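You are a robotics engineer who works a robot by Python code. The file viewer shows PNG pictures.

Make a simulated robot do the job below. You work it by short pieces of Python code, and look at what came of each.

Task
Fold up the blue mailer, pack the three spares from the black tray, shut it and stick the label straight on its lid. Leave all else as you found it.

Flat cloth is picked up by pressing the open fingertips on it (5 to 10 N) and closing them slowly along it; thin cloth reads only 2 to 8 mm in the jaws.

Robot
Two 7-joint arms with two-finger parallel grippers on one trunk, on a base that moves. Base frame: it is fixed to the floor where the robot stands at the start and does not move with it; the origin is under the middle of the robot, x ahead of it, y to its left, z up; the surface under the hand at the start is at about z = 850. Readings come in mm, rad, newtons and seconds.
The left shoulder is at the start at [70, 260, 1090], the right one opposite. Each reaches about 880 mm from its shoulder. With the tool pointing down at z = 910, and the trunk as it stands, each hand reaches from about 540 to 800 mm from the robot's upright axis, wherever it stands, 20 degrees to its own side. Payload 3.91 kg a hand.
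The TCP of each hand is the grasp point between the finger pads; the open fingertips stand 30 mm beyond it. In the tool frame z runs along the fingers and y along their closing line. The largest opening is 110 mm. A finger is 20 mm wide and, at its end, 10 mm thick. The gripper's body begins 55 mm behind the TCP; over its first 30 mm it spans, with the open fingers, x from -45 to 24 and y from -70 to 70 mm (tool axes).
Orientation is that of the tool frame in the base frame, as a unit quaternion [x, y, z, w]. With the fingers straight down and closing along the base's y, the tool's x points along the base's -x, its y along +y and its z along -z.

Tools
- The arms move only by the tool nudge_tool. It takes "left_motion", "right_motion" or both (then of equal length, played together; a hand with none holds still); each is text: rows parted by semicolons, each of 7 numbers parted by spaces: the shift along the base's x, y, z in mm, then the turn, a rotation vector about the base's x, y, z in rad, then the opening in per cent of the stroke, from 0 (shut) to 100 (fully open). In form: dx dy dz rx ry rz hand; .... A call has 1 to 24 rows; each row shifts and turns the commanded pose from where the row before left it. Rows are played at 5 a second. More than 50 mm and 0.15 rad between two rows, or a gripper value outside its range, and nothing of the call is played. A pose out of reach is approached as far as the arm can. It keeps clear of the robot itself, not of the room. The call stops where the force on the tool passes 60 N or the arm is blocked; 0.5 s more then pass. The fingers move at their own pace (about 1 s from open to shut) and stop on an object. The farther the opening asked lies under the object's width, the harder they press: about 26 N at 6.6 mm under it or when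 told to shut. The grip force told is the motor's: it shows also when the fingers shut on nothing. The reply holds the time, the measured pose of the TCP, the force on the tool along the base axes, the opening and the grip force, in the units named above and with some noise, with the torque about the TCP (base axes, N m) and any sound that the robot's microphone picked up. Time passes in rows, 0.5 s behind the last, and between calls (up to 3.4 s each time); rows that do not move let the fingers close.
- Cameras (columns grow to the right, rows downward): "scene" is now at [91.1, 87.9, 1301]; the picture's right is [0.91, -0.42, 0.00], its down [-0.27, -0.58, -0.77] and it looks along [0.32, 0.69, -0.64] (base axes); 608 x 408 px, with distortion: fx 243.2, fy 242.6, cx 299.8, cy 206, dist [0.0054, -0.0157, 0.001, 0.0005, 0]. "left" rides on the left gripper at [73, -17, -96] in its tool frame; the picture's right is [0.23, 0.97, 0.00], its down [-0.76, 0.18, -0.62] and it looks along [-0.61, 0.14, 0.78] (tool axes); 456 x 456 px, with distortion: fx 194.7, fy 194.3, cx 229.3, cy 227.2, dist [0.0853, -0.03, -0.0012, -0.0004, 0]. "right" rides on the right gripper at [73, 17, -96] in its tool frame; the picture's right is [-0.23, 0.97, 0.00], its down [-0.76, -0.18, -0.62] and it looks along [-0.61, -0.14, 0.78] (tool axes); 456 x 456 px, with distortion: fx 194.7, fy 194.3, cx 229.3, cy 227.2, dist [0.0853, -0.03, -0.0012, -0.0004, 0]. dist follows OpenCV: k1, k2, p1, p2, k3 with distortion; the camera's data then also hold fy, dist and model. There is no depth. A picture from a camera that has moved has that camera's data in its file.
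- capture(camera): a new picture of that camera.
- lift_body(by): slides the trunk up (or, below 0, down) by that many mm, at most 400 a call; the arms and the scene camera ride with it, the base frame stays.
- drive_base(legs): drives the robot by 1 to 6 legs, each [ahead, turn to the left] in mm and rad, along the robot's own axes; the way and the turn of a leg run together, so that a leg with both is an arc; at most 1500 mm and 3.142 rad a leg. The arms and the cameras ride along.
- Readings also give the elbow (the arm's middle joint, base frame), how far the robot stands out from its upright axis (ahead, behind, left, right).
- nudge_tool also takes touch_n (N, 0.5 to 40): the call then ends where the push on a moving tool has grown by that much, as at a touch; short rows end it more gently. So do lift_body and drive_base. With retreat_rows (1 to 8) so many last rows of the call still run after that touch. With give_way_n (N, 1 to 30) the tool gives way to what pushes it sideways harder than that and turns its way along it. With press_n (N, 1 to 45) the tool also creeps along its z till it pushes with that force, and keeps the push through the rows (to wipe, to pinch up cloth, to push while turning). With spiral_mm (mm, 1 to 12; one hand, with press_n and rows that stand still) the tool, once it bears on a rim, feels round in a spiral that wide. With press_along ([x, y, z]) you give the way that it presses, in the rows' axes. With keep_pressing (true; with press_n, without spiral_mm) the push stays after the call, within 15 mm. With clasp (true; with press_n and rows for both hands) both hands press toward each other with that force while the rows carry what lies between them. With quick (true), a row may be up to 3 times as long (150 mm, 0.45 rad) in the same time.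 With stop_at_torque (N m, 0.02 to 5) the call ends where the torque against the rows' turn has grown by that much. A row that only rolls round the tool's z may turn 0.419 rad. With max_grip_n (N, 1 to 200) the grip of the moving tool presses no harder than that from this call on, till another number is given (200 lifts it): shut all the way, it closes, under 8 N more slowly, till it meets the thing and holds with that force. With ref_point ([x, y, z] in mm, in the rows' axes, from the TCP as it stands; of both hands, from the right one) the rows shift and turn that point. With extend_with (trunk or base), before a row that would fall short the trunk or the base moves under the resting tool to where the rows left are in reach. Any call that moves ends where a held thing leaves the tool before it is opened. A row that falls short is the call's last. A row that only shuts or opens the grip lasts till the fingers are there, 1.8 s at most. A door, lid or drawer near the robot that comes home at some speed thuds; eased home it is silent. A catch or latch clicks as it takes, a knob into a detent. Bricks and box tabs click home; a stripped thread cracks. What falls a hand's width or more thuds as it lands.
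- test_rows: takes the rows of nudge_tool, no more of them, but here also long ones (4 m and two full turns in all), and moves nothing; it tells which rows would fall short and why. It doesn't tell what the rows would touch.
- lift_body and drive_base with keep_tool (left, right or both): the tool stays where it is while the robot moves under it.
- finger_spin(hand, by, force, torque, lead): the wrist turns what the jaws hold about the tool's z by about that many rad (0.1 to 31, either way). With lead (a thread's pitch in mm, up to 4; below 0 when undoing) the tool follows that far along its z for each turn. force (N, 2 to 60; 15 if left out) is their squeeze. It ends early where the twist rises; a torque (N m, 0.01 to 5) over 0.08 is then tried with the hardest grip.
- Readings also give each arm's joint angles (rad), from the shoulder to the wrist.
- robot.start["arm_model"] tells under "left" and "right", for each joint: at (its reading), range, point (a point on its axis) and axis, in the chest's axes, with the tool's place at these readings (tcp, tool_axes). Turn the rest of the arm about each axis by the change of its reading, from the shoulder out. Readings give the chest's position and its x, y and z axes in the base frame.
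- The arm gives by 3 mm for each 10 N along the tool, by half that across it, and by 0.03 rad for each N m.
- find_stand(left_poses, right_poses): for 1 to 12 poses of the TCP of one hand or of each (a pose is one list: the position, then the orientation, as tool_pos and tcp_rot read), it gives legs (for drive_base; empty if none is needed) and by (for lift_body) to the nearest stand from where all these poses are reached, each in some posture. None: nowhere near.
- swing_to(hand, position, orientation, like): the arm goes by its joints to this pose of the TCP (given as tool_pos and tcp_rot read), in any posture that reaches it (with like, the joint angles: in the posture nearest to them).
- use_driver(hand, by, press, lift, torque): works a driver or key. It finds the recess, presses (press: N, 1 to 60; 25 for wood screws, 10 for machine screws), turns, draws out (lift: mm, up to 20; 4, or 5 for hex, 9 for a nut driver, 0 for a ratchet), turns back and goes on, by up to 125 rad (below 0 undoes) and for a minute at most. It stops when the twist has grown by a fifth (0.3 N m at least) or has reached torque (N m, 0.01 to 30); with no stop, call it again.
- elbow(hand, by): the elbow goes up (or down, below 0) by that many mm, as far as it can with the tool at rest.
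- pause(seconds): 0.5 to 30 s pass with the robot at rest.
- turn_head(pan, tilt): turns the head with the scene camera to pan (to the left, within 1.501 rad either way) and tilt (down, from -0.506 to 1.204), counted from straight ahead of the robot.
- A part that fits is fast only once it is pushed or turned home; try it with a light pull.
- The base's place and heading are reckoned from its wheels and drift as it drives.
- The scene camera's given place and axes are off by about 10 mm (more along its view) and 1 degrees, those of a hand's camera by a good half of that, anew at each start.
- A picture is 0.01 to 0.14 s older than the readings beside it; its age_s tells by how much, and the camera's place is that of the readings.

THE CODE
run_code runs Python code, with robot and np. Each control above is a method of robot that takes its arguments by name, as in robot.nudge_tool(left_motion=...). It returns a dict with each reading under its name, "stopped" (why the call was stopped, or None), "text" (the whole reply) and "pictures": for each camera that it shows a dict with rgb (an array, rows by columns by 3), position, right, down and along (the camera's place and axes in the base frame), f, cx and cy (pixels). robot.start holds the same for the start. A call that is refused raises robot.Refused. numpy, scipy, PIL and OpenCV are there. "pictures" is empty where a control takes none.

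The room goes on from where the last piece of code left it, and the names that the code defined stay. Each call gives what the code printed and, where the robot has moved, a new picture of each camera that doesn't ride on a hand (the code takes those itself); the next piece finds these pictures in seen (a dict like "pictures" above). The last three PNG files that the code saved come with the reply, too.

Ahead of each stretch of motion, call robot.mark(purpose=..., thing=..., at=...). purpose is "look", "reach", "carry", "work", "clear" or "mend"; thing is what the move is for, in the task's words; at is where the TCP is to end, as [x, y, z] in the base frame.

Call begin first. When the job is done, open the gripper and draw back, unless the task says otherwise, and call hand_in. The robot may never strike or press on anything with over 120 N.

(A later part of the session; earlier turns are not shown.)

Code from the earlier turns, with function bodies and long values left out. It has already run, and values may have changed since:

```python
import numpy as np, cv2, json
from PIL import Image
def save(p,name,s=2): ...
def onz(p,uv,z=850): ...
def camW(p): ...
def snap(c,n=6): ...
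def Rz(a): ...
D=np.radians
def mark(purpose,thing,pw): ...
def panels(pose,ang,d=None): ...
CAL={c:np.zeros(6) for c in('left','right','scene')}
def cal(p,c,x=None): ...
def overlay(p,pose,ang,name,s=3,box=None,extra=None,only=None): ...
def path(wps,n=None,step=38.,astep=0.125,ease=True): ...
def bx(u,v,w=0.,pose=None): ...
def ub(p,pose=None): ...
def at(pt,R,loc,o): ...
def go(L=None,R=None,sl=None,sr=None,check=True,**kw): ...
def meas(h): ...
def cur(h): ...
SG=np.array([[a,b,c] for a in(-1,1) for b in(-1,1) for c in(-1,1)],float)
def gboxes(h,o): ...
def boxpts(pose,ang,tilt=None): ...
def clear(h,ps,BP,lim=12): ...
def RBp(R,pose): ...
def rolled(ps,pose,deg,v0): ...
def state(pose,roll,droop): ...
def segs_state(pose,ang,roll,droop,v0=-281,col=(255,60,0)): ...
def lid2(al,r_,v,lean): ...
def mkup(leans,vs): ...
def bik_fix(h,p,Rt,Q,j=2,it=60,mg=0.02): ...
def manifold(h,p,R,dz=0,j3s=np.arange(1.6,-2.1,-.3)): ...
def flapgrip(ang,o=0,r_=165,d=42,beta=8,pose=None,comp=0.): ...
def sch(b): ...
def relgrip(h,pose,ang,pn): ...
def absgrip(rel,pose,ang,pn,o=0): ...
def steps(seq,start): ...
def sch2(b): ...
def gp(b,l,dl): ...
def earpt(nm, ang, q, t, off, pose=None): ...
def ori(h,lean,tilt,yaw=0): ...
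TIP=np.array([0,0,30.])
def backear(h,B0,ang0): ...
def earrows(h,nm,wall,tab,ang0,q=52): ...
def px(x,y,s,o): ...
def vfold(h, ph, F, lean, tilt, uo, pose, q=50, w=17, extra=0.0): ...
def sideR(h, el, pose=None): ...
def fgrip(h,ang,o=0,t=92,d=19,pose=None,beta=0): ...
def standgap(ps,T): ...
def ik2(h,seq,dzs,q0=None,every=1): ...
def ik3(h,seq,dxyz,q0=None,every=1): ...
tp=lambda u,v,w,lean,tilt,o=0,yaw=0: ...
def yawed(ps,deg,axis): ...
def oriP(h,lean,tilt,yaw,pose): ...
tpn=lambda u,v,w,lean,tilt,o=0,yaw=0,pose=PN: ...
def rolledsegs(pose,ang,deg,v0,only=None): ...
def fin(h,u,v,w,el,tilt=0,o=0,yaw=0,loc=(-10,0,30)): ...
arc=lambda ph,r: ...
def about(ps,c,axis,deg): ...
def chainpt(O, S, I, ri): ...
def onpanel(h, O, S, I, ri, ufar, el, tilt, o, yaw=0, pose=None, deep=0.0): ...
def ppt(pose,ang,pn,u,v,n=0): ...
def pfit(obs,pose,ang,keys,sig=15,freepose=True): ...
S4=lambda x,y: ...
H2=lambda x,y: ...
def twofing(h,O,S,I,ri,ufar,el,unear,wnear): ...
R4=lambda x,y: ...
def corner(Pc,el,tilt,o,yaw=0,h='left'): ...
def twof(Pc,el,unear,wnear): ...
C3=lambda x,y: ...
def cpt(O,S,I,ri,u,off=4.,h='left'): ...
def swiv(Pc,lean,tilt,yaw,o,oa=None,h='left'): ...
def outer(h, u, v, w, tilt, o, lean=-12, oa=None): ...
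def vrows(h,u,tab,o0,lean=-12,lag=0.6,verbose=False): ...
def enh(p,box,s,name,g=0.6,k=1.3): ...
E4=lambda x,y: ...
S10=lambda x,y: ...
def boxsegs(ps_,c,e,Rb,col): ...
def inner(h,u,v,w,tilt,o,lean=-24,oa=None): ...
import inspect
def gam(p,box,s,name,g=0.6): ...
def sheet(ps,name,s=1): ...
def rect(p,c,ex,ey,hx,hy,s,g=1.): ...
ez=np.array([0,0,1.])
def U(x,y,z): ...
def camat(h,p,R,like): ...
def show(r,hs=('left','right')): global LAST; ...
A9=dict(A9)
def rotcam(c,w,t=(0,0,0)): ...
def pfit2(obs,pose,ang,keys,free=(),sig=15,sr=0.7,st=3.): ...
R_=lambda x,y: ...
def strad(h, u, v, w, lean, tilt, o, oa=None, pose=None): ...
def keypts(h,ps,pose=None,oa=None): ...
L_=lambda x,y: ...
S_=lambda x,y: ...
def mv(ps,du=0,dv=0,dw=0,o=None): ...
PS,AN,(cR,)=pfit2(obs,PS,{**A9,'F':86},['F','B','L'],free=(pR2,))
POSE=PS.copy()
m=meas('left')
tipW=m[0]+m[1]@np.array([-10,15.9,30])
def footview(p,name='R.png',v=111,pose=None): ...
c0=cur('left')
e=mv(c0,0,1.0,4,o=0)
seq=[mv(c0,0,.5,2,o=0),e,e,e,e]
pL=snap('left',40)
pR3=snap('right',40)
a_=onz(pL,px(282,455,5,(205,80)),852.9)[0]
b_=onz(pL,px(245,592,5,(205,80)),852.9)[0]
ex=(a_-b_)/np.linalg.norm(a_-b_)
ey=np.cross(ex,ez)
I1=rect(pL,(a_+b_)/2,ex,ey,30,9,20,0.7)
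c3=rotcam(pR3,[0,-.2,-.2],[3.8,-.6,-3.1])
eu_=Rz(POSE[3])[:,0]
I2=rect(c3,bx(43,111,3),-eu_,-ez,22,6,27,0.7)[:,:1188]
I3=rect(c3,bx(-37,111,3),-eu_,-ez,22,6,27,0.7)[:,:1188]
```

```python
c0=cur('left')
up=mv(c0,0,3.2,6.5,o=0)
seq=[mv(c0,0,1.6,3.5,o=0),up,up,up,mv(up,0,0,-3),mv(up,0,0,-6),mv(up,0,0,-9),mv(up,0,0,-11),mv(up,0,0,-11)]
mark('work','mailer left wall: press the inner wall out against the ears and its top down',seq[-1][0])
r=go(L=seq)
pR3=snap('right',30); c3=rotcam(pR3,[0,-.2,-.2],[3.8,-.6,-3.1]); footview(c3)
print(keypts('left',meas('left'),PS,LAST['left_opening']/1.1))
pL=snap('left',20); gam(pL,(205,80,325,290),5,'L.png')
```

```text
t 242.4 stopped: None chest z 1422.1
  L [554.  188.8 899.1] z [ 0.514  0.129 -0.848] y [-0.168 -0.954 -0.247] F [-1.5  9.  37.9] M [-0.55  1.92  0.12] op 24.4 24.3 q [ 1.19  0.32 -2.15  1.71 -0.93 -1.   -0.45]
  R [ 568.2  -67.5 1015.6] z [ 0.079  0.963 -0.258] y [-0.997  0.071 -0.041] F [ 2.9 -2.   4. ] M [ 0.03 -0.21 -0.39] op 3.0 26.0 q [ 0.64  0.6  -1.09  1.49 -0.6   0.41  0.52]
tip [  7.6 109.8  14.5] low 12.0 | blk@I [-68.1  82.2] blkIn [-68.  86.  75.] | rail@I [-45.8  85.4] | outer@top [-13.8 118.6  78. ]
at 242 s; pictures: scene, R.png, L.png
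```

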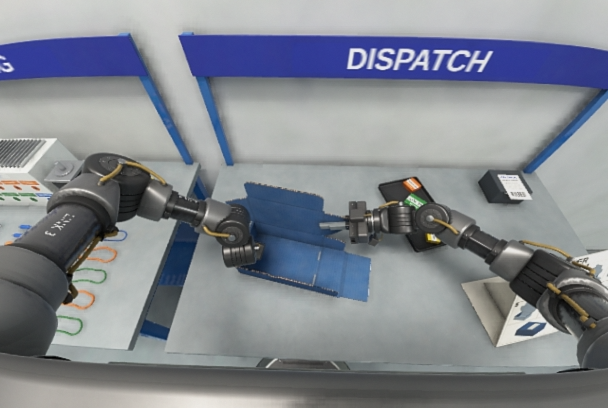

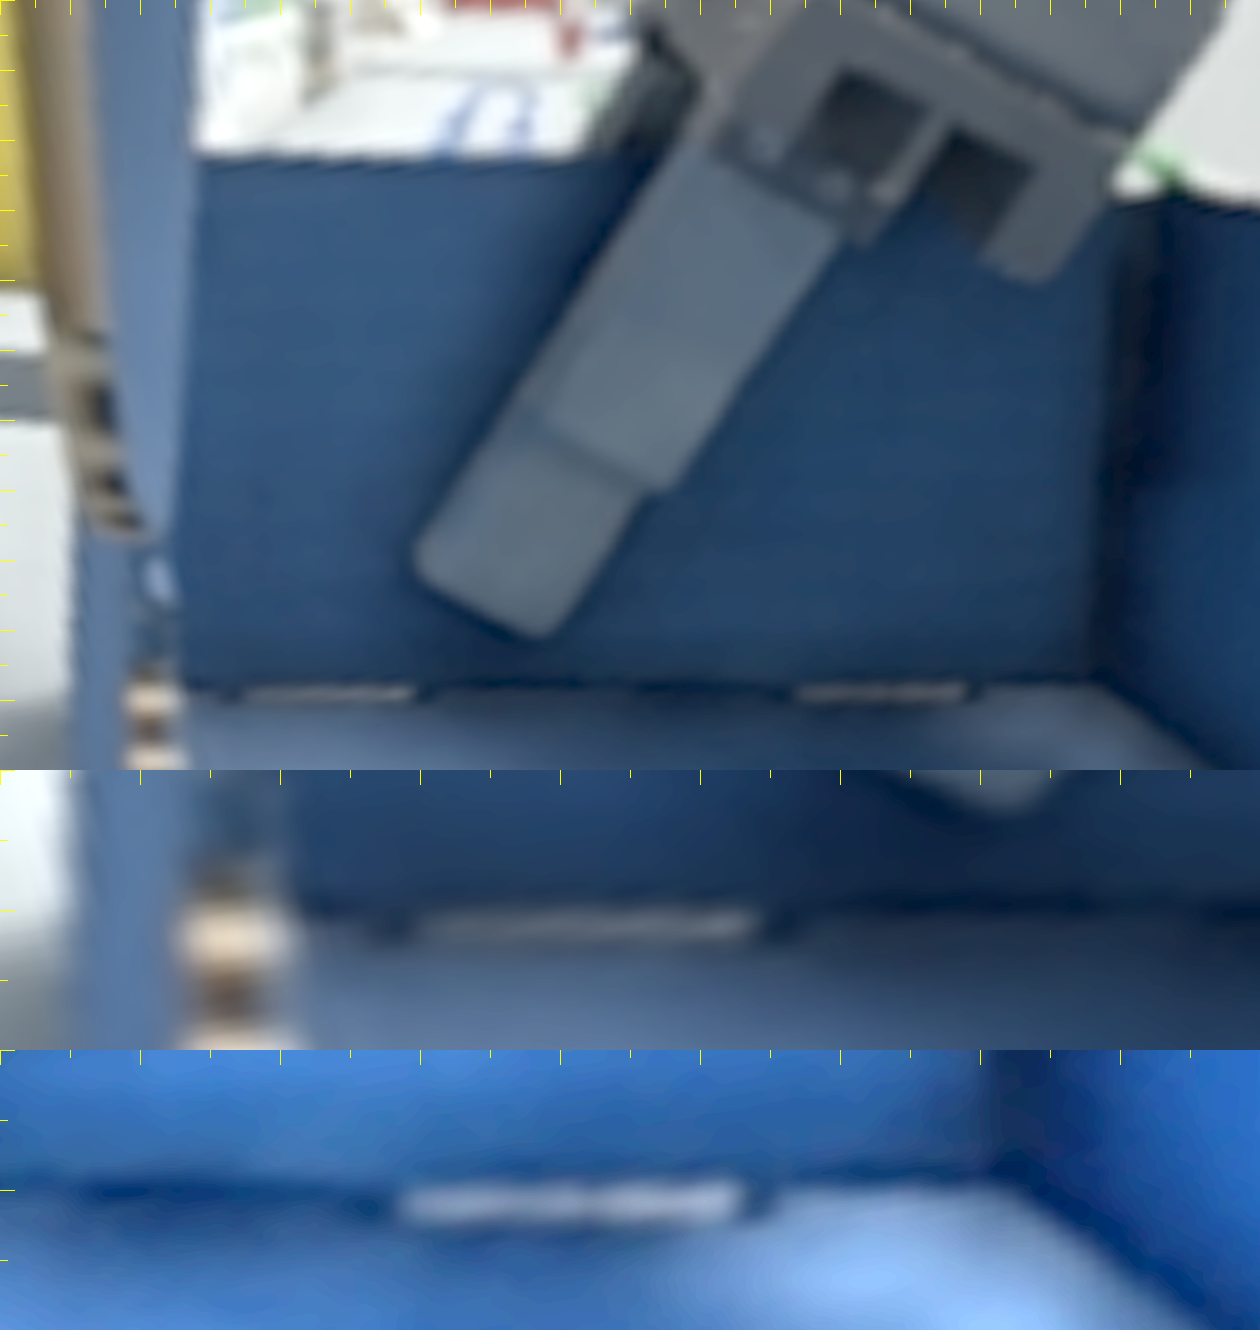

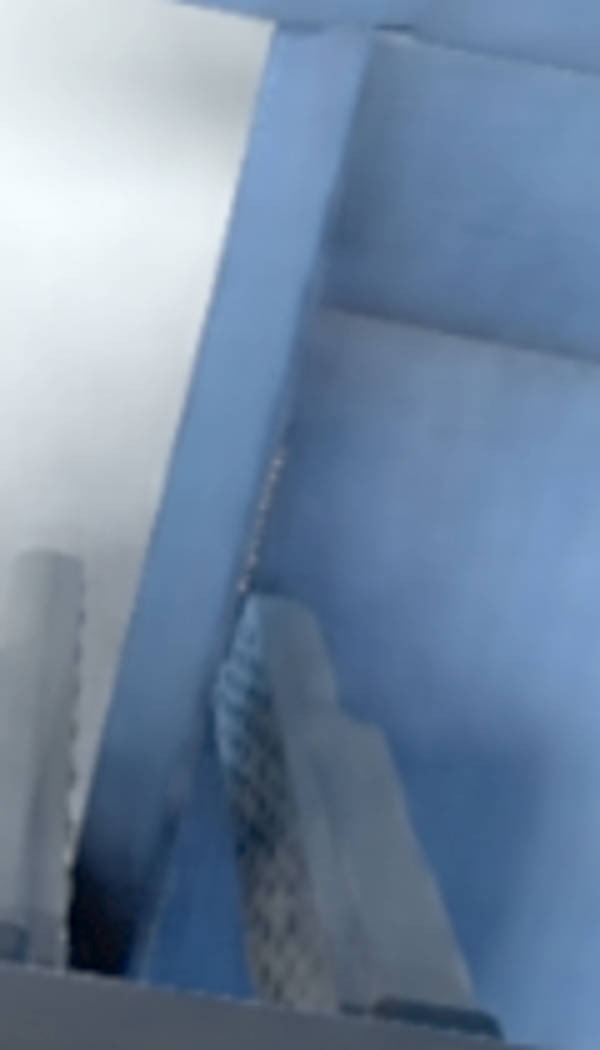

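```python
c0=cur('left')
seq=[mv(c0,0,2*k,4.2*k,o=0) for k in (1,2,3,3.6)]; seq+= [seq[-1]]*2
mark('work','mailer left wall: press the inner wall out against the ears',meas('left')[0])
r=go(L=seq)
def tabview(name='L.png'):
    global pL,pR3,c3
    pL=snap('left',30); pR3=snap('right',30); c3=rotcam(pR3,[0,-.2,-.2],[3.8,-.6,-3.1]); eu_=Rz(POSE[3])[:,0]
    a_=onz(pL,px(282,455,5,(205,80)),852.9)[0]; b_=onz(pL,px(245,592,5,(205,80)),852.9)[0]
    ex=(a_-b_)/np.linalg.norm(a_-b_); ey=np.cross(ex,ez)
    I1=rect(pL,(a_+b_)/2,ex,ey,30,9,20,0.7)
    I2=rect(c3,bx(43,111,3),-eu_,-ez,22,6,27,0.7)[:,:1188]; I3=rect(c3,bx(-37,111,3),-eu_,-ez,22,6,27,0.7)[:,:1188]
    Image.fromarray(np.vstack([I1[:,:1188],I2,I3])).save(name)
    footview(c3); print(keypts('left',meas('left'),POSE,LAST['left_opening']/1.1))
tabview()
```

```text
t 243.8 stopped: None chest z 1421.9
  L [555.6 192.4 902.9] z [ 0.517  0.127 -0.847] y [-0.164 -0.956 -0.244] F [-1.5 -2.8  2. ] M [-0.61  1.27  0.26] op 23.4 23.1 q [ 1.2   0.34 -2.15  1.74 -0.93 -1.02 -0.44]
  R [ 569.1  -65.3 1015.7] z [ 0.071  0.966 -0.25 ] y [-0.997  0.065 -0.032] F [1.4 0.9 5.9] M [ 0.28 -0.07 -0.39] op 3.0 26.2 q [ 0.64  0.6  -1.09  1.49 -0.6   0.41  0.52]
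tip [  8.7 114.   18.4] low 16.0 | blk@I [-67.2  84.8] blkIn [-67.  89.  79.] | rail@I [-45.   88.1] | outer@top [-11.  122.9  78. ]
at 244 s; pictures: scene, L.png, R.png
```

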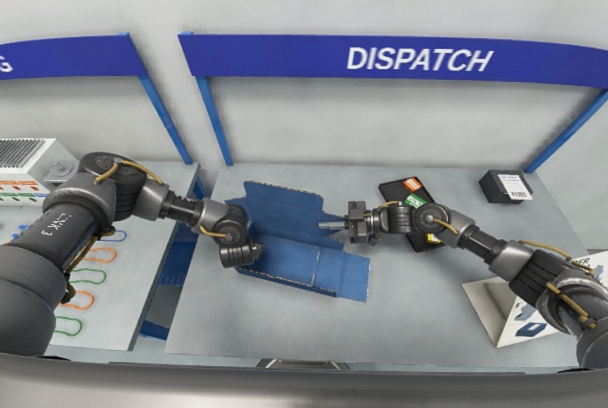

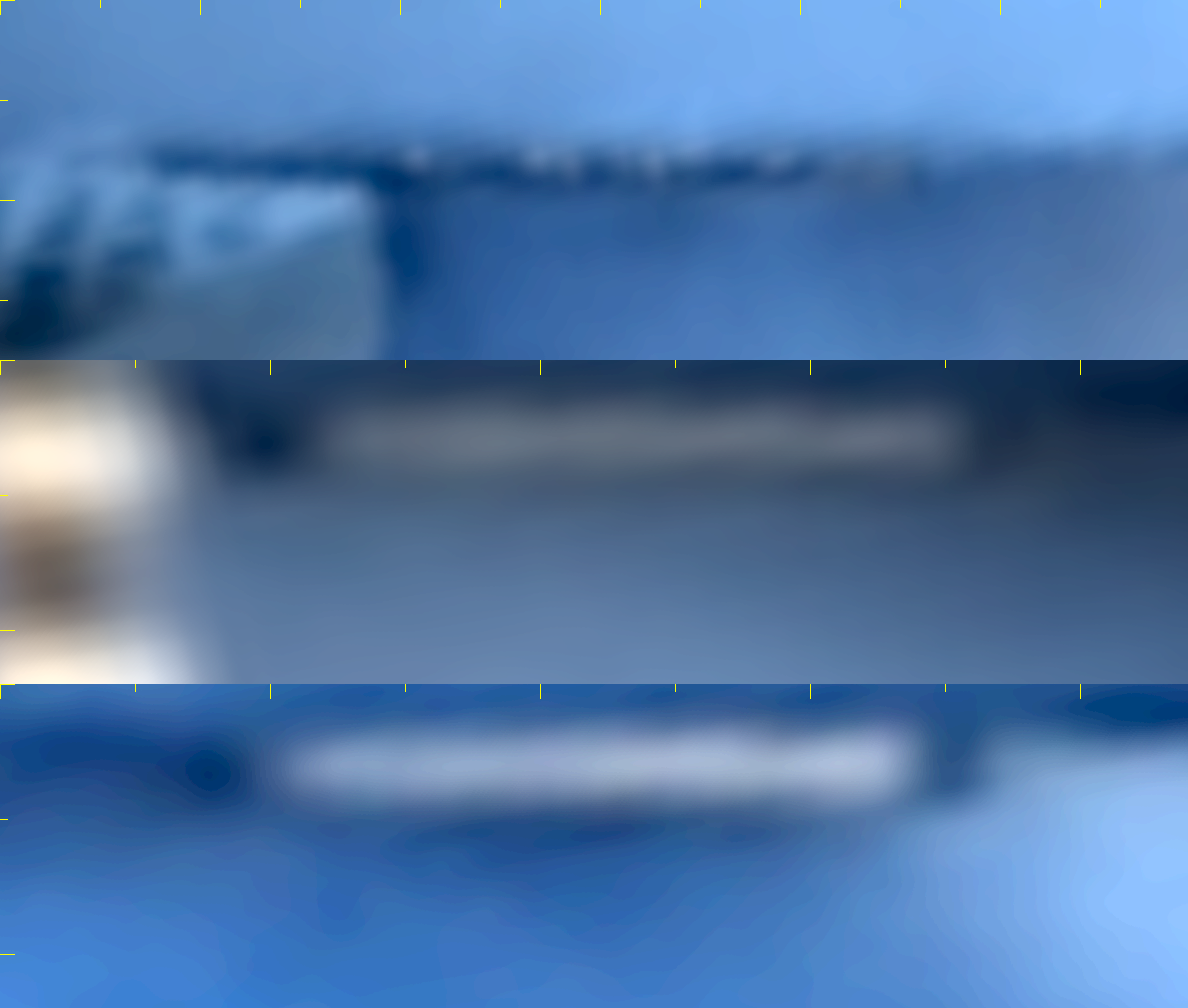

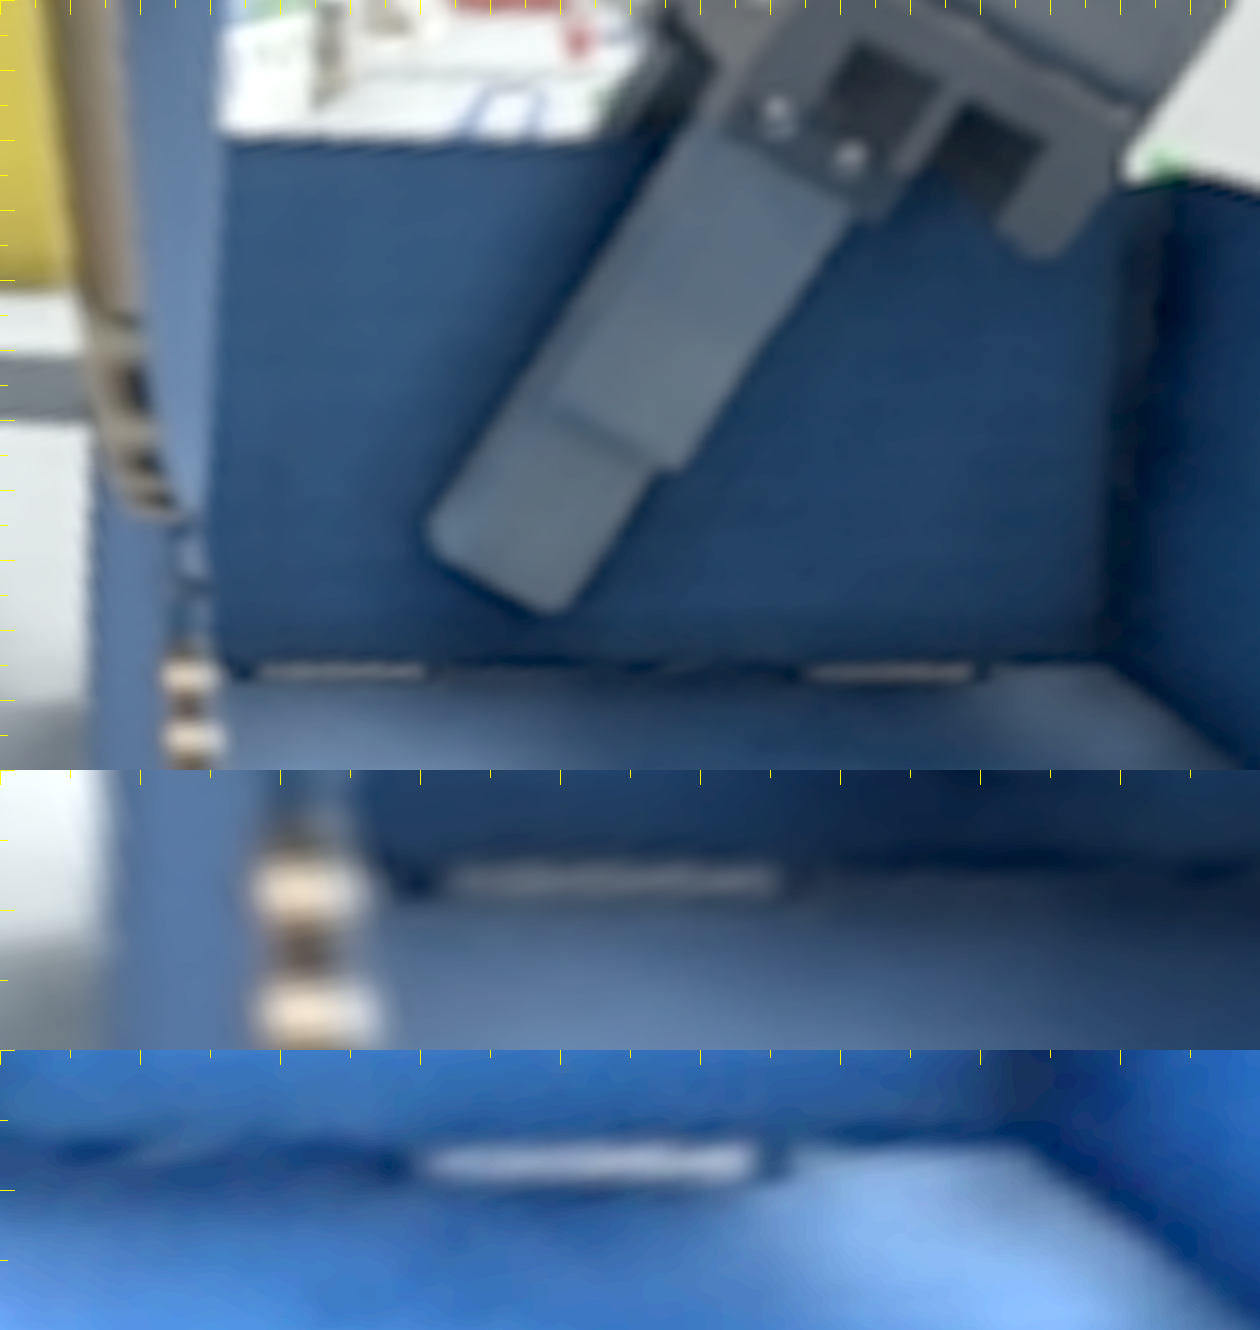

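```python
c0=cur('left')
seq=[mv(c0,0,0,-4,o=0),mv(c0,0,0.5,-8,o=0),mv(c0,0,1.5,-11,o=0),mv(c0,0,2.5,-13,o=0)]; seq+=[seq[-1]]*6
mark('work','mailer left wall: press its top down so that the tabs drop in',meas('left')[0]+[0,0,-6])
r=go(L=seq,press_n=45,press_along=[0,0,-1],max_grip_n=14)
tabview()
```

```text
t 245.9 stopped: None chest z 1422.2
  L [556.1 193.8 898.2] z [ 0.516  0.129 -0.847] y [-0.171 -0.953 -0.25 ] F [-2.1 -7.6 44.1] M [0.07 2.64 0.34] op 25.3 14.2 q [ 1.19  0.34 -2.16  1.71 -0.91 -1.   -0.48]
  R [ 568.3  -63.4 1015.1] z [ 0.076  0.964 -0.256] y [-0.997  0.068 -0.037] F [4.6 8.  3.3] M [-0.33 -0.13 -0.44] op 3.4 25.7 q [ 0.64  0.59 -1.09  1.49 -0.6   0.4   0.52]
  >> heard: click, click
tip [  8.8 114.7  13.4] low 10.9 | blk@I [-66.9  79.8] blkIn [-67.  91.  74.] | rail@I [-44.7  83. ] | outer@top [-13.2 124.1  78. ]
at 246 s; pictures: scene, L.png, R.png
```

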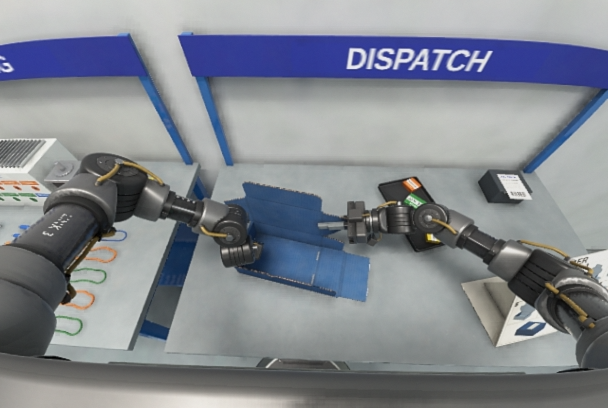

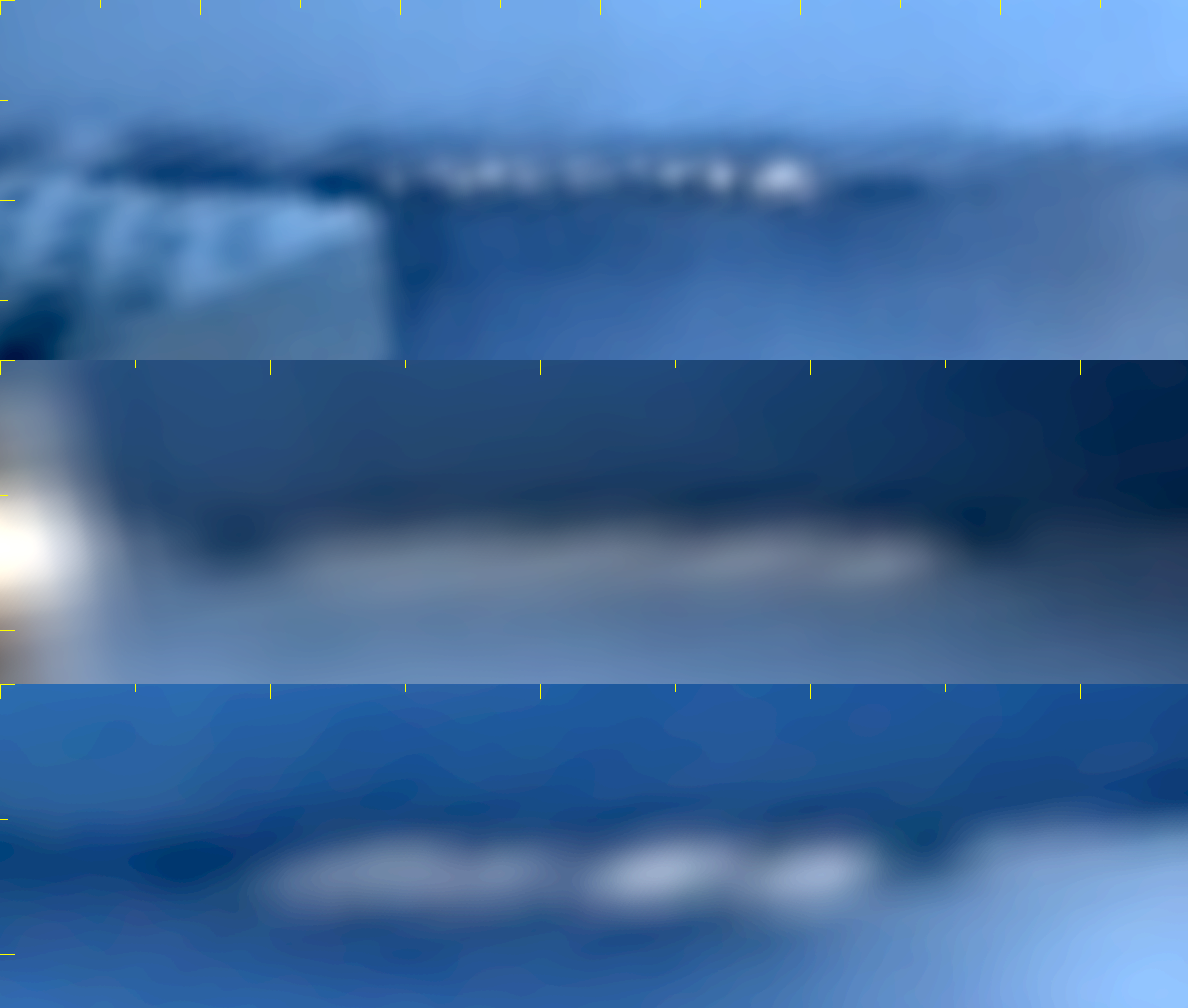

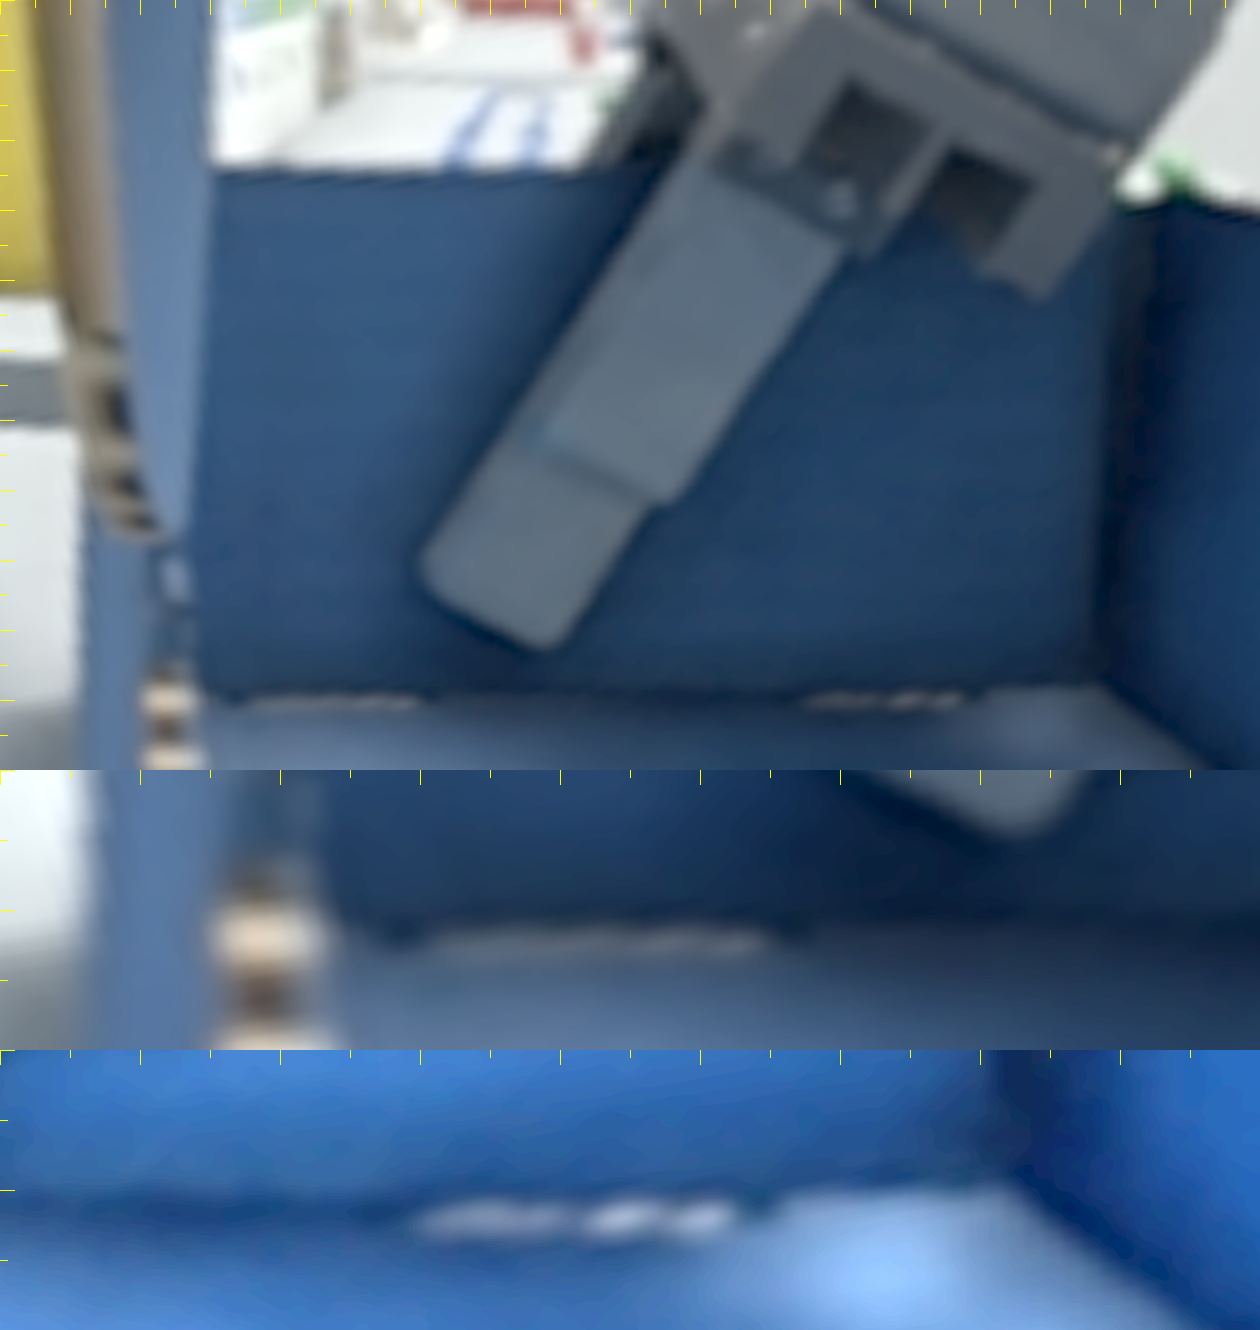

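```python
POSE=PS.copy(); POSE[:2]+=Rz(POSE[3])[:2,1]*5.0
m=meas('left'); c0=cur('left')
print(keypts('left',m,POSE,23))
# flat straddle, fingers centred on the wall (L reads it about 2.5 mm inward)
def flat(h,u,v,w,lean,o,pose=None,tilt=0):
    pose=POSE if pose is None else pose; s=1 if h=='left' else -1
    R=Rz(D(-s*90))@oriP(h,lean,tilt,0,pose)
    return (bx(u,s*v,w,pose)-R@np.array([-10,0,30]),R,o)
e=flat('left',9,114,24,-31,26)
w1=(m[0]+[0,0,2.5],m[1],32)
seq=[((c0[0]+w1[0])/2,m[1],25),w1]+path([w1,e],n=5)
print(keypts('left',e),steps(seq,c0))
mR=meas('right'); tipR=mR[0]+mR[1]@[0,0,22]; eR=about(mR,tipR,ez,-6)
sR=path([cur('right'),eR],n=len(seq))
mark('clear','mailer left wall: let go to try the tabs, turn the hand upright to hold the box',e[0])
r=go(L=seq,R=sR,max_grip_n=200)
pL=snap('left',8); save(pL,'L.png'); pR=snap('right',16); gam(pR,(180,0,456,200),5,'R.png',0.55); pS=snap('scene',12); gam(pS,(220,170,400,310),6,'S.png',0.8)
```

```text
tip [  8.8 109.7  13.4] low 10.9 | blk@I [-66.9  81. ] blkIn [-67.  86.  74.] | rail@I [-44.7  84.3] | outer@top [-13.2 119.1  78. ]
tip [ 9.  99.7 24. ] low 24.0 | blk@I [-68.9  85.7] blkIn [-69.  94.  86.] | rail@I [-46.8  89.6] | outer@top [-11.8 128.3  78. ] (np.float64(7.317700470368387), 0.07979323279577039)
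t 248.4 stopped: None chest z 1422.4
  L [551.  195.8 901.2] z [ 0.475 -0.076 -0.877] y [-0.179 -0.984 -0.012] F [0.3 0.1 1. ] M [ 0.01  0.02 -0.01] op 28.9 0.1 q [ 1.2   0.53 -2.17  1.81 -0.46 -0.89 -0.81]
  R [ 568.6  -63.4 1015. ] z [ 0.175  0.951 -0.256] y [-0.984  0.172 -0.034] F [ 0.2 -1.1  4.2] M [ 0.85 -0.18 -0.03] op 2.6 25.9 q [ 0.56  0.61 -1.04  1.58 -0.52  0.3   0.56]
at 248 s; pictures: scene, L.png, R.png, S.png
```

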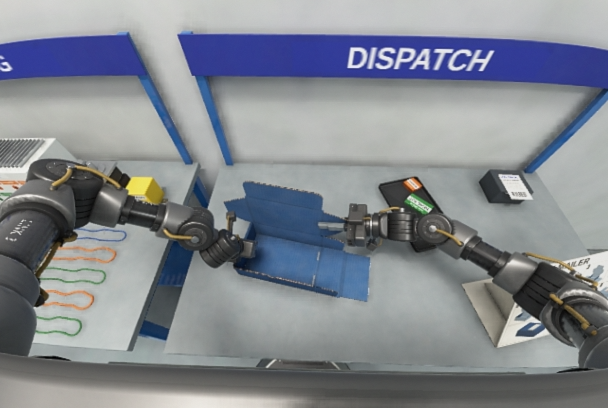

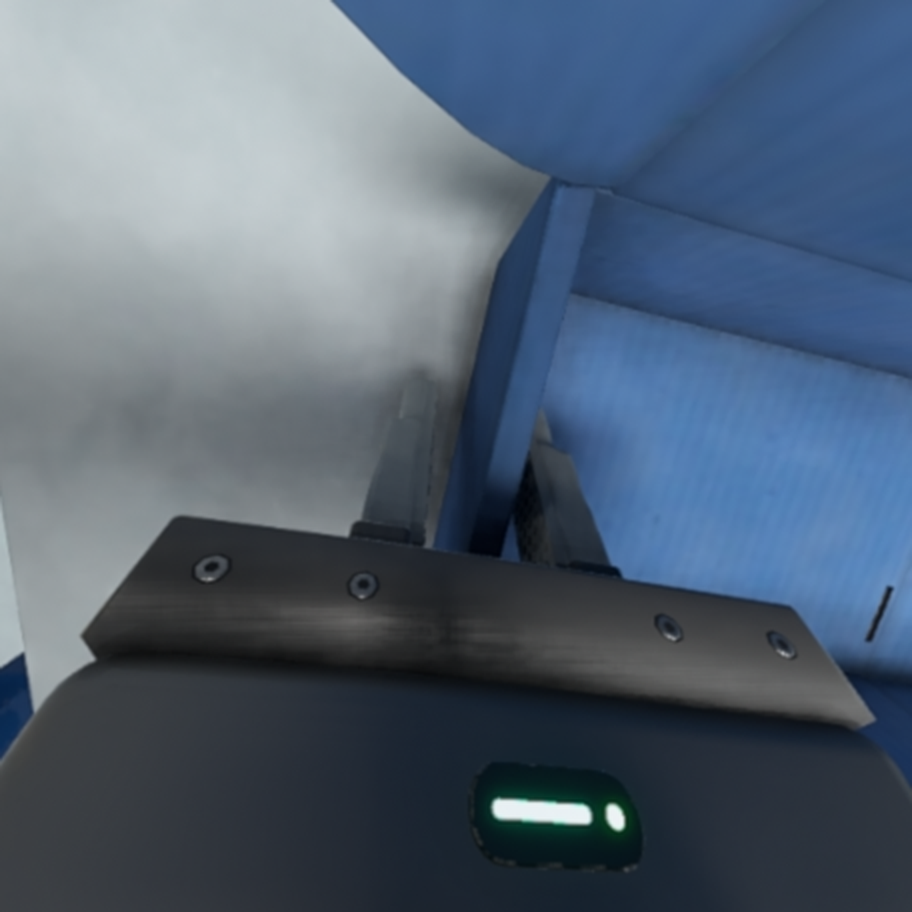

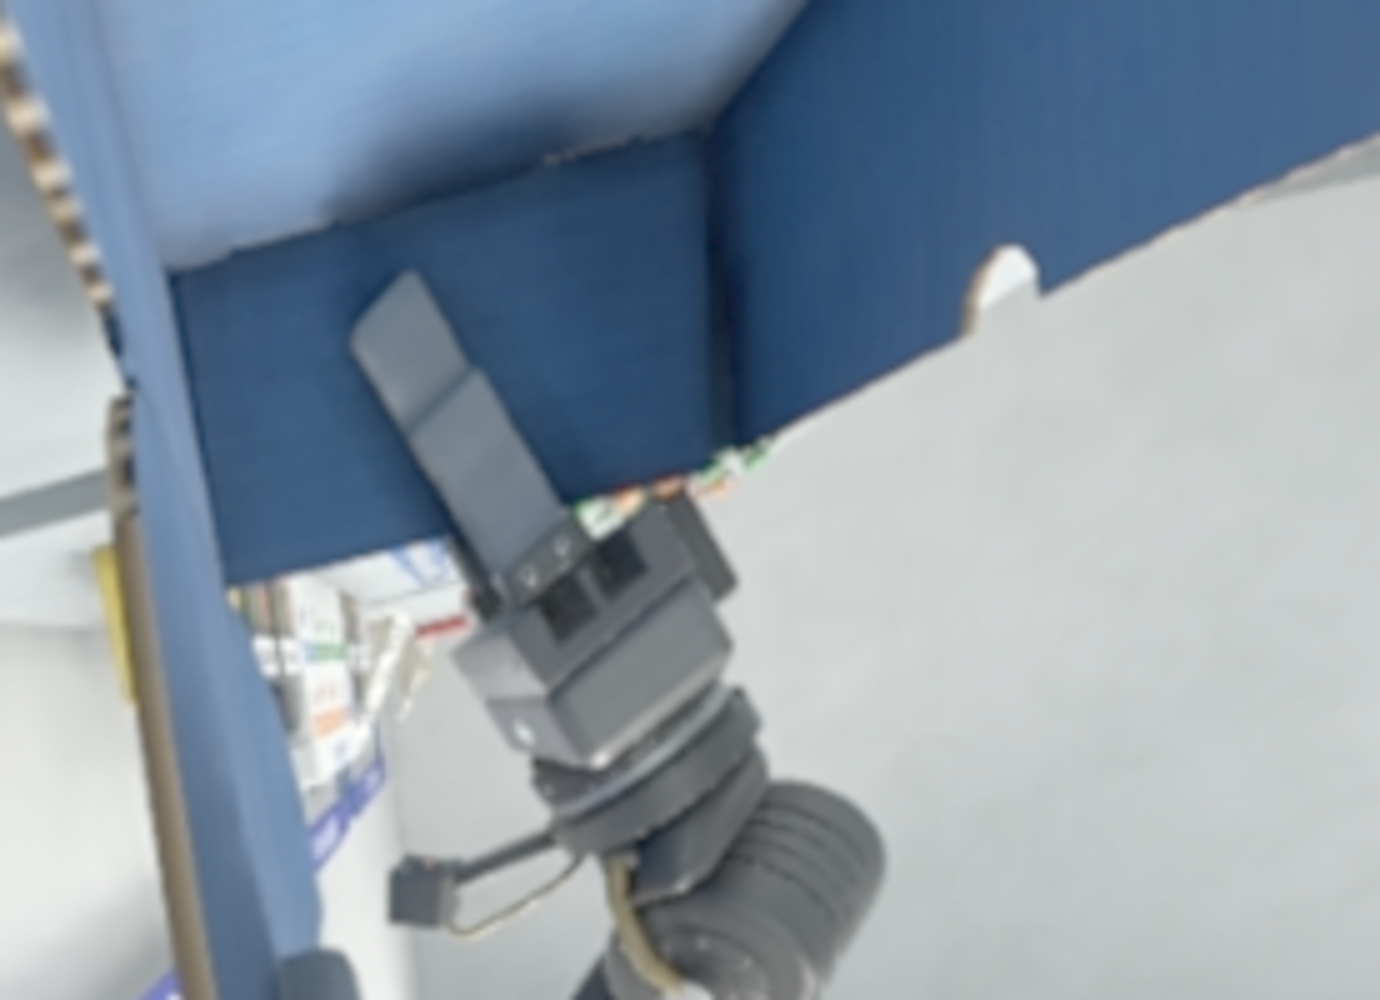

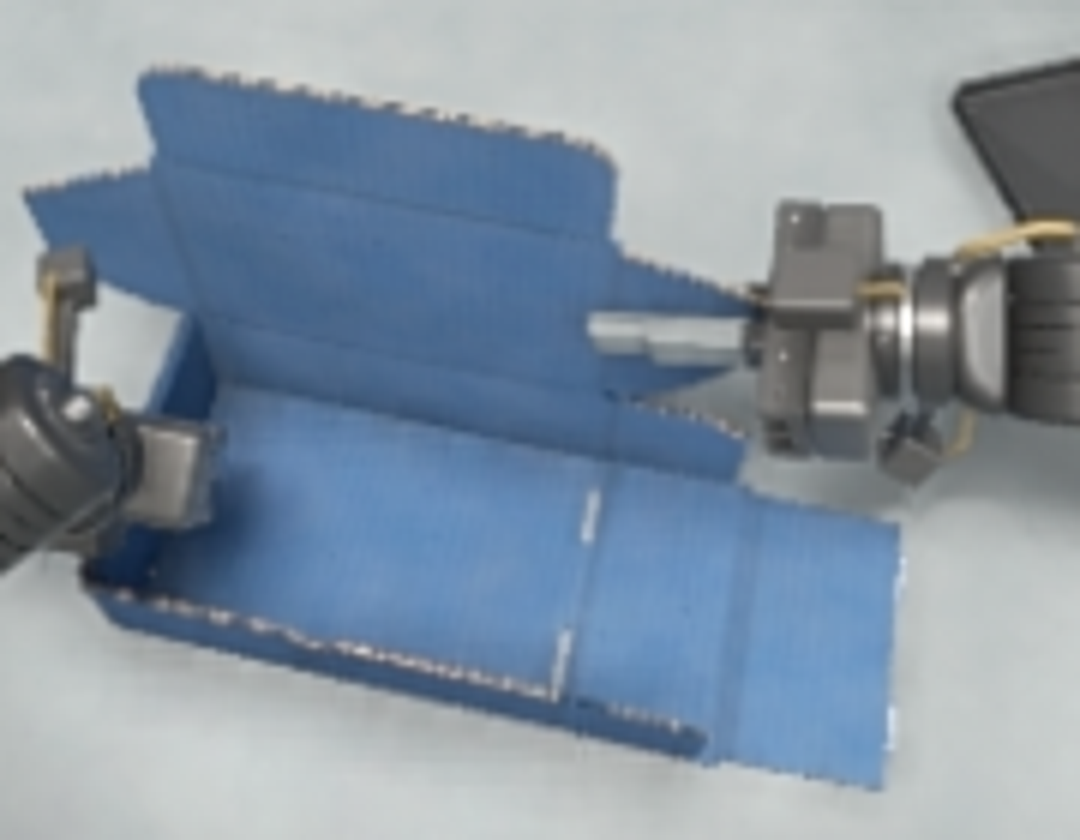

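```python
obs=[(pS,S_(898,524),'Ir',(69.5,-277.8)),(pS,S_(881,789),'Ir',(-69.5,-277.8)),(pS,S_(590,513),'base',(40,-112.5)),(pS,S_(563,655),'base',(-40,-112.5)),(pS,S_(556,697),'F',(-152.7,-116.5)),(pS,S_(674,721),'eFr',(-148.2,-164.5)),(pS,S_(159,156),'L',(303.2,108)),(pS,S_(615,243),'L',(303.2,-108)),(pS,S_(606,457),'base',(76.8,-119)),(pS,S_(718,763),'Or',(-77,-196.6)),(pS,S_(117,622),'base',(-76.8,119)),(pS,S_(218,382),'base',(75.4,111,1.4)),(pS,S_(82,577),'F',(-152.7,116.5)),
(pR,R_(172,276),'base',(75.4,111,1.4)),(pR,R_(585,149),'Il',(-40,277.5,-1.4)),(pR,R_(967,337),'F',(-152.7,12,1.4)),(pR,R_(1041,296),'F',(-152.7,-12,1.4)),(pR,R_(742,443),'F',(-152.7,116.5,1.4)),(pR,R_(228,586),'Il',(73.5,201.7,-1.4))]
PS,AN,(cR,)=pfit2(obs,POSE,{**A9,'F':84},['F','B','L'],free=(pR,))
POSE=PS.copy(); print(keypts('left',meas('left'),PS,28.9/1.1)); print(ub(meas('right')[0]))
def gboxes2(h,o,_g=gboxes):
    return [(n,np.array([-34.5,0,-74.]),np.array([10.5,20,16.]),Rb) if n=='blk' else (n,c,e,Rb) for n,c,e,Rb in _g(h,o)]
gboxes=gboxes2
def sideP(h,u,v,w,el,az=0,o=0,roll=0,pose=None):
    # shut tip at (u,|v|,w); fingers point inward and down by el; az>0 swings the hand toward the robot; camera below
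    pose=POSE if pose is None else pose; s=1 if h=='left' else -1
    d=np.array([np.sin(D(az)),-s*np.cos(D(az)),0]); z=np.cos(D(el))*d-np.sin(D(el))*ez; x=-np.sin(D(el))*d-np.cos(D(el))*ez
    R=Rz(pose[3])@np.c_[x,np.cross(z,x),z]@Rz(D(roll))
    return at(bx(u,s*v,w,pose),R,TIP,o)
def eartip(nm,ang,q,t,R,extra=0.):
    # shut fingertip touching the ear's outer face at q from the crease, t up the wall
    M=panels(POSE,ang)[nm][0]; n=-M[:3,2]; c=earpt(nm,ang,q,t,0)
    cor=np.array([[x,y,z] for x in(-10,10) for y in(-10,10) for z in(0,-12)])@R.T
    return at(c+n*(-(cor@n).min()-extra),R,TIP,0)
AN.update(dl=20,dr=0)
tabB=[(0,50,-4,52,24,-12),(3,50,-4,52,24,0),(20,50,-2,52,22,0),(40,51,2,52,20,0),(60,52,6,52,19,0),(80,54,12,52,18,0),(100,56,18,52,18,0),(118,58,24,52,18,0),(132,60,28,52,18,0),(138,60,30,52,18,0)]
sB=[]
for ph,el,az,q_,t,ex_ in tabB:
    a_={**AN,'eBr':ph}; R=sideP('right',0,0,0,el,az)[1]; ps_=eartip('eBr',a_,q_,t,R,ex_); sB.append(ps_)
    print(ph,ub(ps_[0]+R@TIP).round(0),clear('right',ps_,boxpts(POSE,a_),10))
q=ik3('right',sB,[0,0,0])
```

```text
pfit [530.9  80.9 851.5] yaw -9.88 {'F': 83.2, 'B': 90.9, 'L': 1.7} cam [ 1.   0.1 -0.2  5.  -3.9 -8.4] res [1.4 1.4 0.5 0.5 0.3 2.6 0.2 0.9 0.9 1.3 0.7 1.4 2.1 2.1 1.3 1.  0.1 2.  0.7]
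tip [  5.7 102.6  18.4] low 18.3 | blk@I [-69.7  83.3] blkIn [-70.  97.  83.] | rail@I [-47.4  86.4] | outer@top [-15.2 131.   78. ]
[  61.938 -135.688  163.5  ]
0 [ 100. -168.   24.] table 19(tip+) fing+/eBr:10
3 [  86. -169.   24.] table 19(tip+) fing+/eBr:-1 tip+/eBr:0
20 [  71. -170.   22.] table 17(tip+) tip+/eBr:1 fing+/eBr:3 tip-/eBr:10
40 [  54. -165.   20.] table 15(tip+) tip+/eBr:0 fing+/eBr:8 tip-/eBr:8
60 [  38. -154.   18.] table 14(tip+) tip+/eBr:1 tip-/eBr:6
80 [  28. -138.   17.] table 13(tip+) tip+/eBr:1 tip-/eBr:4 tip+/Or:10 tip-/Or:10
100 [  23. -118.   17.] table 13(tip+) tip+/eBr:1 tip-/eBr:2 body/dr:9
118 [  26. -101.   17.] table 13(tip+) tip-/eBr:0 tip+/eBr:1 body/dr:3
132 [ 30. -91.  17.] table 14(tip+) body/dr:0 tip-/eBr:1 tip+/eBr:3
138 [ 32. -86.  17.] table 14(tip+) body/dr:0 tip-/eBr:1 tip+/eBr:4
   0 [ 599. -122.  899.] q [ 0.8   0.51 -1.28  1.26 -0.81  0.02  0.53] err 0.0 0.000 elbow [ 405. -420. 1190.] wrist [ 586. -243. 1044.] stand 139
   1 [ 585. -120.  899.] q [ 0.78  0.53 -1.28  1.33 -0.8  -0.02  0.55] err 0.0 0.000 elbow [ 396. -428. 1186.] wrist [ 572. -241. 1044.] stand 134
   2 [ 569. -118.  896.] q [ 0.74  0.56 -1.26  1.4  -0.77 -0.08  0.59] err 0.0 0.000 elbow [ 383. -437. 1180.] wrist [ 553. -239. 1042.] stand 128
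   3 [ 552. -110.  894.] q [ 0.68  0.58 -1.25  1.5  -0.72 -0.19  0.66] err 0.0 0.000 elbow [ 369. -442. 1170.] wrist [ 527. -227. 1042.] stand 126
   4 [537. -96. 894.] q [ 0.64  0.57 -1.24  1.58 -0.69 -0.31  0.73] err 0.0 0.000 elbow [ 359. -439. 1160.] wrist [ 505. -208. 1043.] stand 129
   5 [528. -76. 893.] q [ 0.61  0.53 -1.24  1.64 -0.66 -0.47  0.83] err 0.0 0.000 elbow [ 354. -427. 1149.] wrist [ 486. -180. 1047.] stand 135
   6 [526. -55. 894.] q [ 0.6   0.47 -1.24  1.65 -0.66 -0.61  0.93] err 0.0 0.000 elbow [ 355. -408. 1139.] wrist [ 476. -149. 1051.] stand 143
   7 [530. -37. 894.] q [ 0.6   0.41 -1.23  1.64 -0.67 -0.72  1.03] err 0.0 0.000 elbow [ 360. -385. 1131.] wrist [ 474. -120. 1055.] stand 154
   8 [535. -26. 895.] q [ 0.6   0.36 -1.22  1.61 -0.71 -0.8   1.11] err 0.0 0.000 elbow [ 366. -367. 1128.] wrist [ 477. -101. 1059.] stand 165
   9 [538. -21. 895.] q [ 0.6   0.35 -1.22  1.6  -0.7  -0.82  1.13] err 0.0 0.000 elbow [ 366. -361. 1126.] wrist [ 477.  -94. 1059.] stand 169
at 248 s; pictures: none, as the robot has not moved
```

```python
def handsegs(h,ps=None,names=('tip+','tip-','body','blk','cam'),col=(0,255,0),d=(0,0,0)):
    T,R,o=meas(h) if ps is None else ps; o=LAST[h+'_opening']/1.1 if ps is None else o; out=[]
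    for n,c,e,Rb in gboxes(h,o):
        if n not in names: continue
        C8=T+d+(c+(SG*e)@Rb.T)@R.T
        for i in range(8):
            for j in range(i):
                if np.abs(SG[i]-SG[j]).sum()==2: out.append((C8[i],C8[j],col))
    return out
overlay(pS,None,None,'S.png',10,(300,190,390,265),extra=handsegs('right'))
overlay(pS,None,None,'L.png',10,(205,200,280,285),extra=handsegs('left'))
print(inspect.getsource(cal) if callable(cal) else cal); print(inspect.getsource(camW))
```

```text
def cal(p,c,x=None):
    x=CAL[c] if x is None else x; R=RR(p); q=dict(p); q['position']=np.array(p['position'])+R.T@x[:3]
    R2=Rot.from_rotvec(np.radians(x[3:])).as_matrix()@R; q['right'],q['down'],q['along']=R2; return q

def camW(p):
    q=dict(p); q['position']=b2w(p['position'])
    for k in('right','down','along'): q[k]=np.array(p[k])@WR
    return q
at 248 s; pictures: S.png, L.png
```

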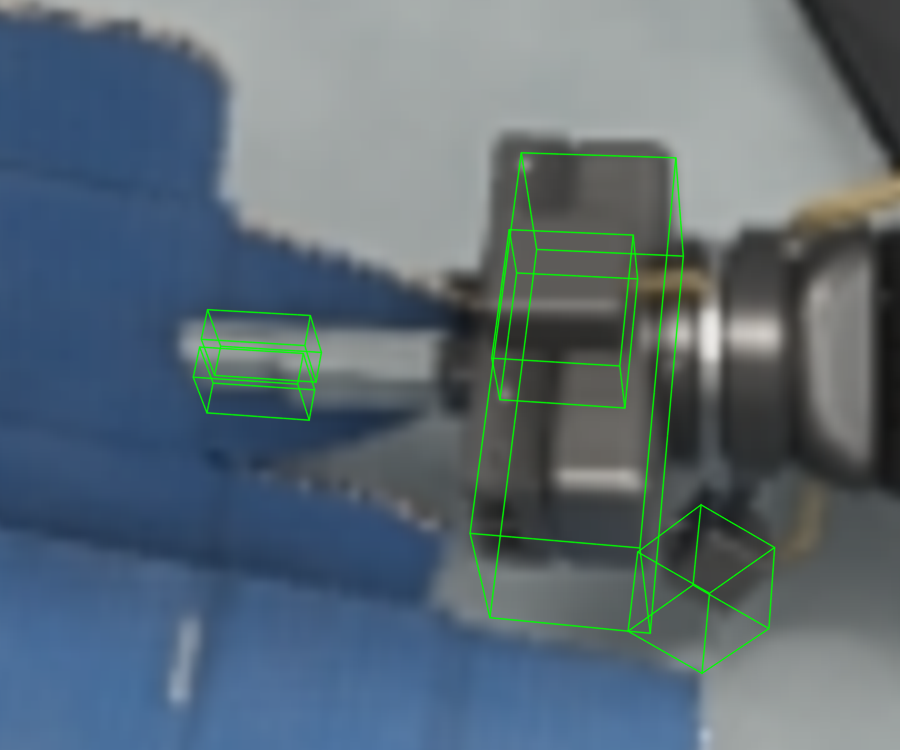

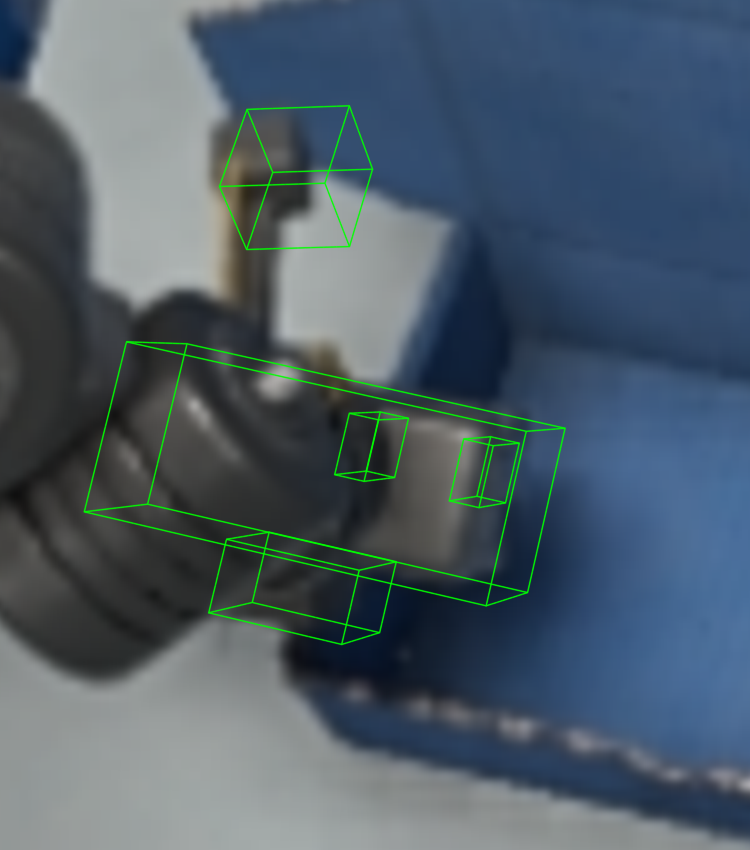

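```python
print(CAL)
cS=cal(pS,'scene')
overlay(cS,None,None,'S.png',10,(300,190,390,265),extra=handsegs('right'))
overlay(cS,None,None,'L.png',10,(205,200,280,285),extra=handsegs('left'))
cR=cal(pR,'right'); cL=cal(pL,'left')
obs2=[({id(pS):cS,id(pR):cR}[id(o[0])],)+o[1:] for o in obs]
L2=lambda x,y:px(x,y,2,(0,0))
obs2+=[(cL,L2(611,193),'B',(153.3,108,1.4)),(cL,L2(497,264),'Ol',(77,119,-1.4)),(cL,L2(552,180),'Ol',(77,197.5,-1.4)),(cL,L2(879,614),'base',(40,-112.5,1.4))]
PS,AN_,_=pfit2(obs2,POSE,{**A9,'F':84},['F','B','L'])
print(keypts('left',meas('left'),PS,28.9/1.1)); print(ub(meas('right')[0],PS))
```

```text
{'left': array([-6.192, -5.29 , -2.676, -0.21 , -0.289,  0.282]), 'right': array([-7.6  , -1.835, -1.778, -0.095, -0.461, -0.375]), 'scene': array([-1.119,  0.299,  3.114,  0.62 , -0.628, -1.291])}
pfit [521.7  79.8 851.5] yaw -10.90 {'F': 87.9, 'B': 88.6, 'L': 4.2} cam [] res [ 1.5  1.4  1.2  1.1  1.5  3.2  2.2  0.5  0.4  1.7  1.6  0.2  1.1  2.2  4.4  0.4  1.7  2.7  2.4  0.2  6.6  5.8 78.4]
tip [ 12.6 105.5  18.4] low 18.3 | blk@I [-62.9  83.2] blkIn [-63.  98.  83.] | rail@I [-40.6  86.3] | outer@top [ -8.7 133.4  78. ]
[  73.143 -131.804  163.5  ]
at 248 s; pictures: S.png, L.png
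```

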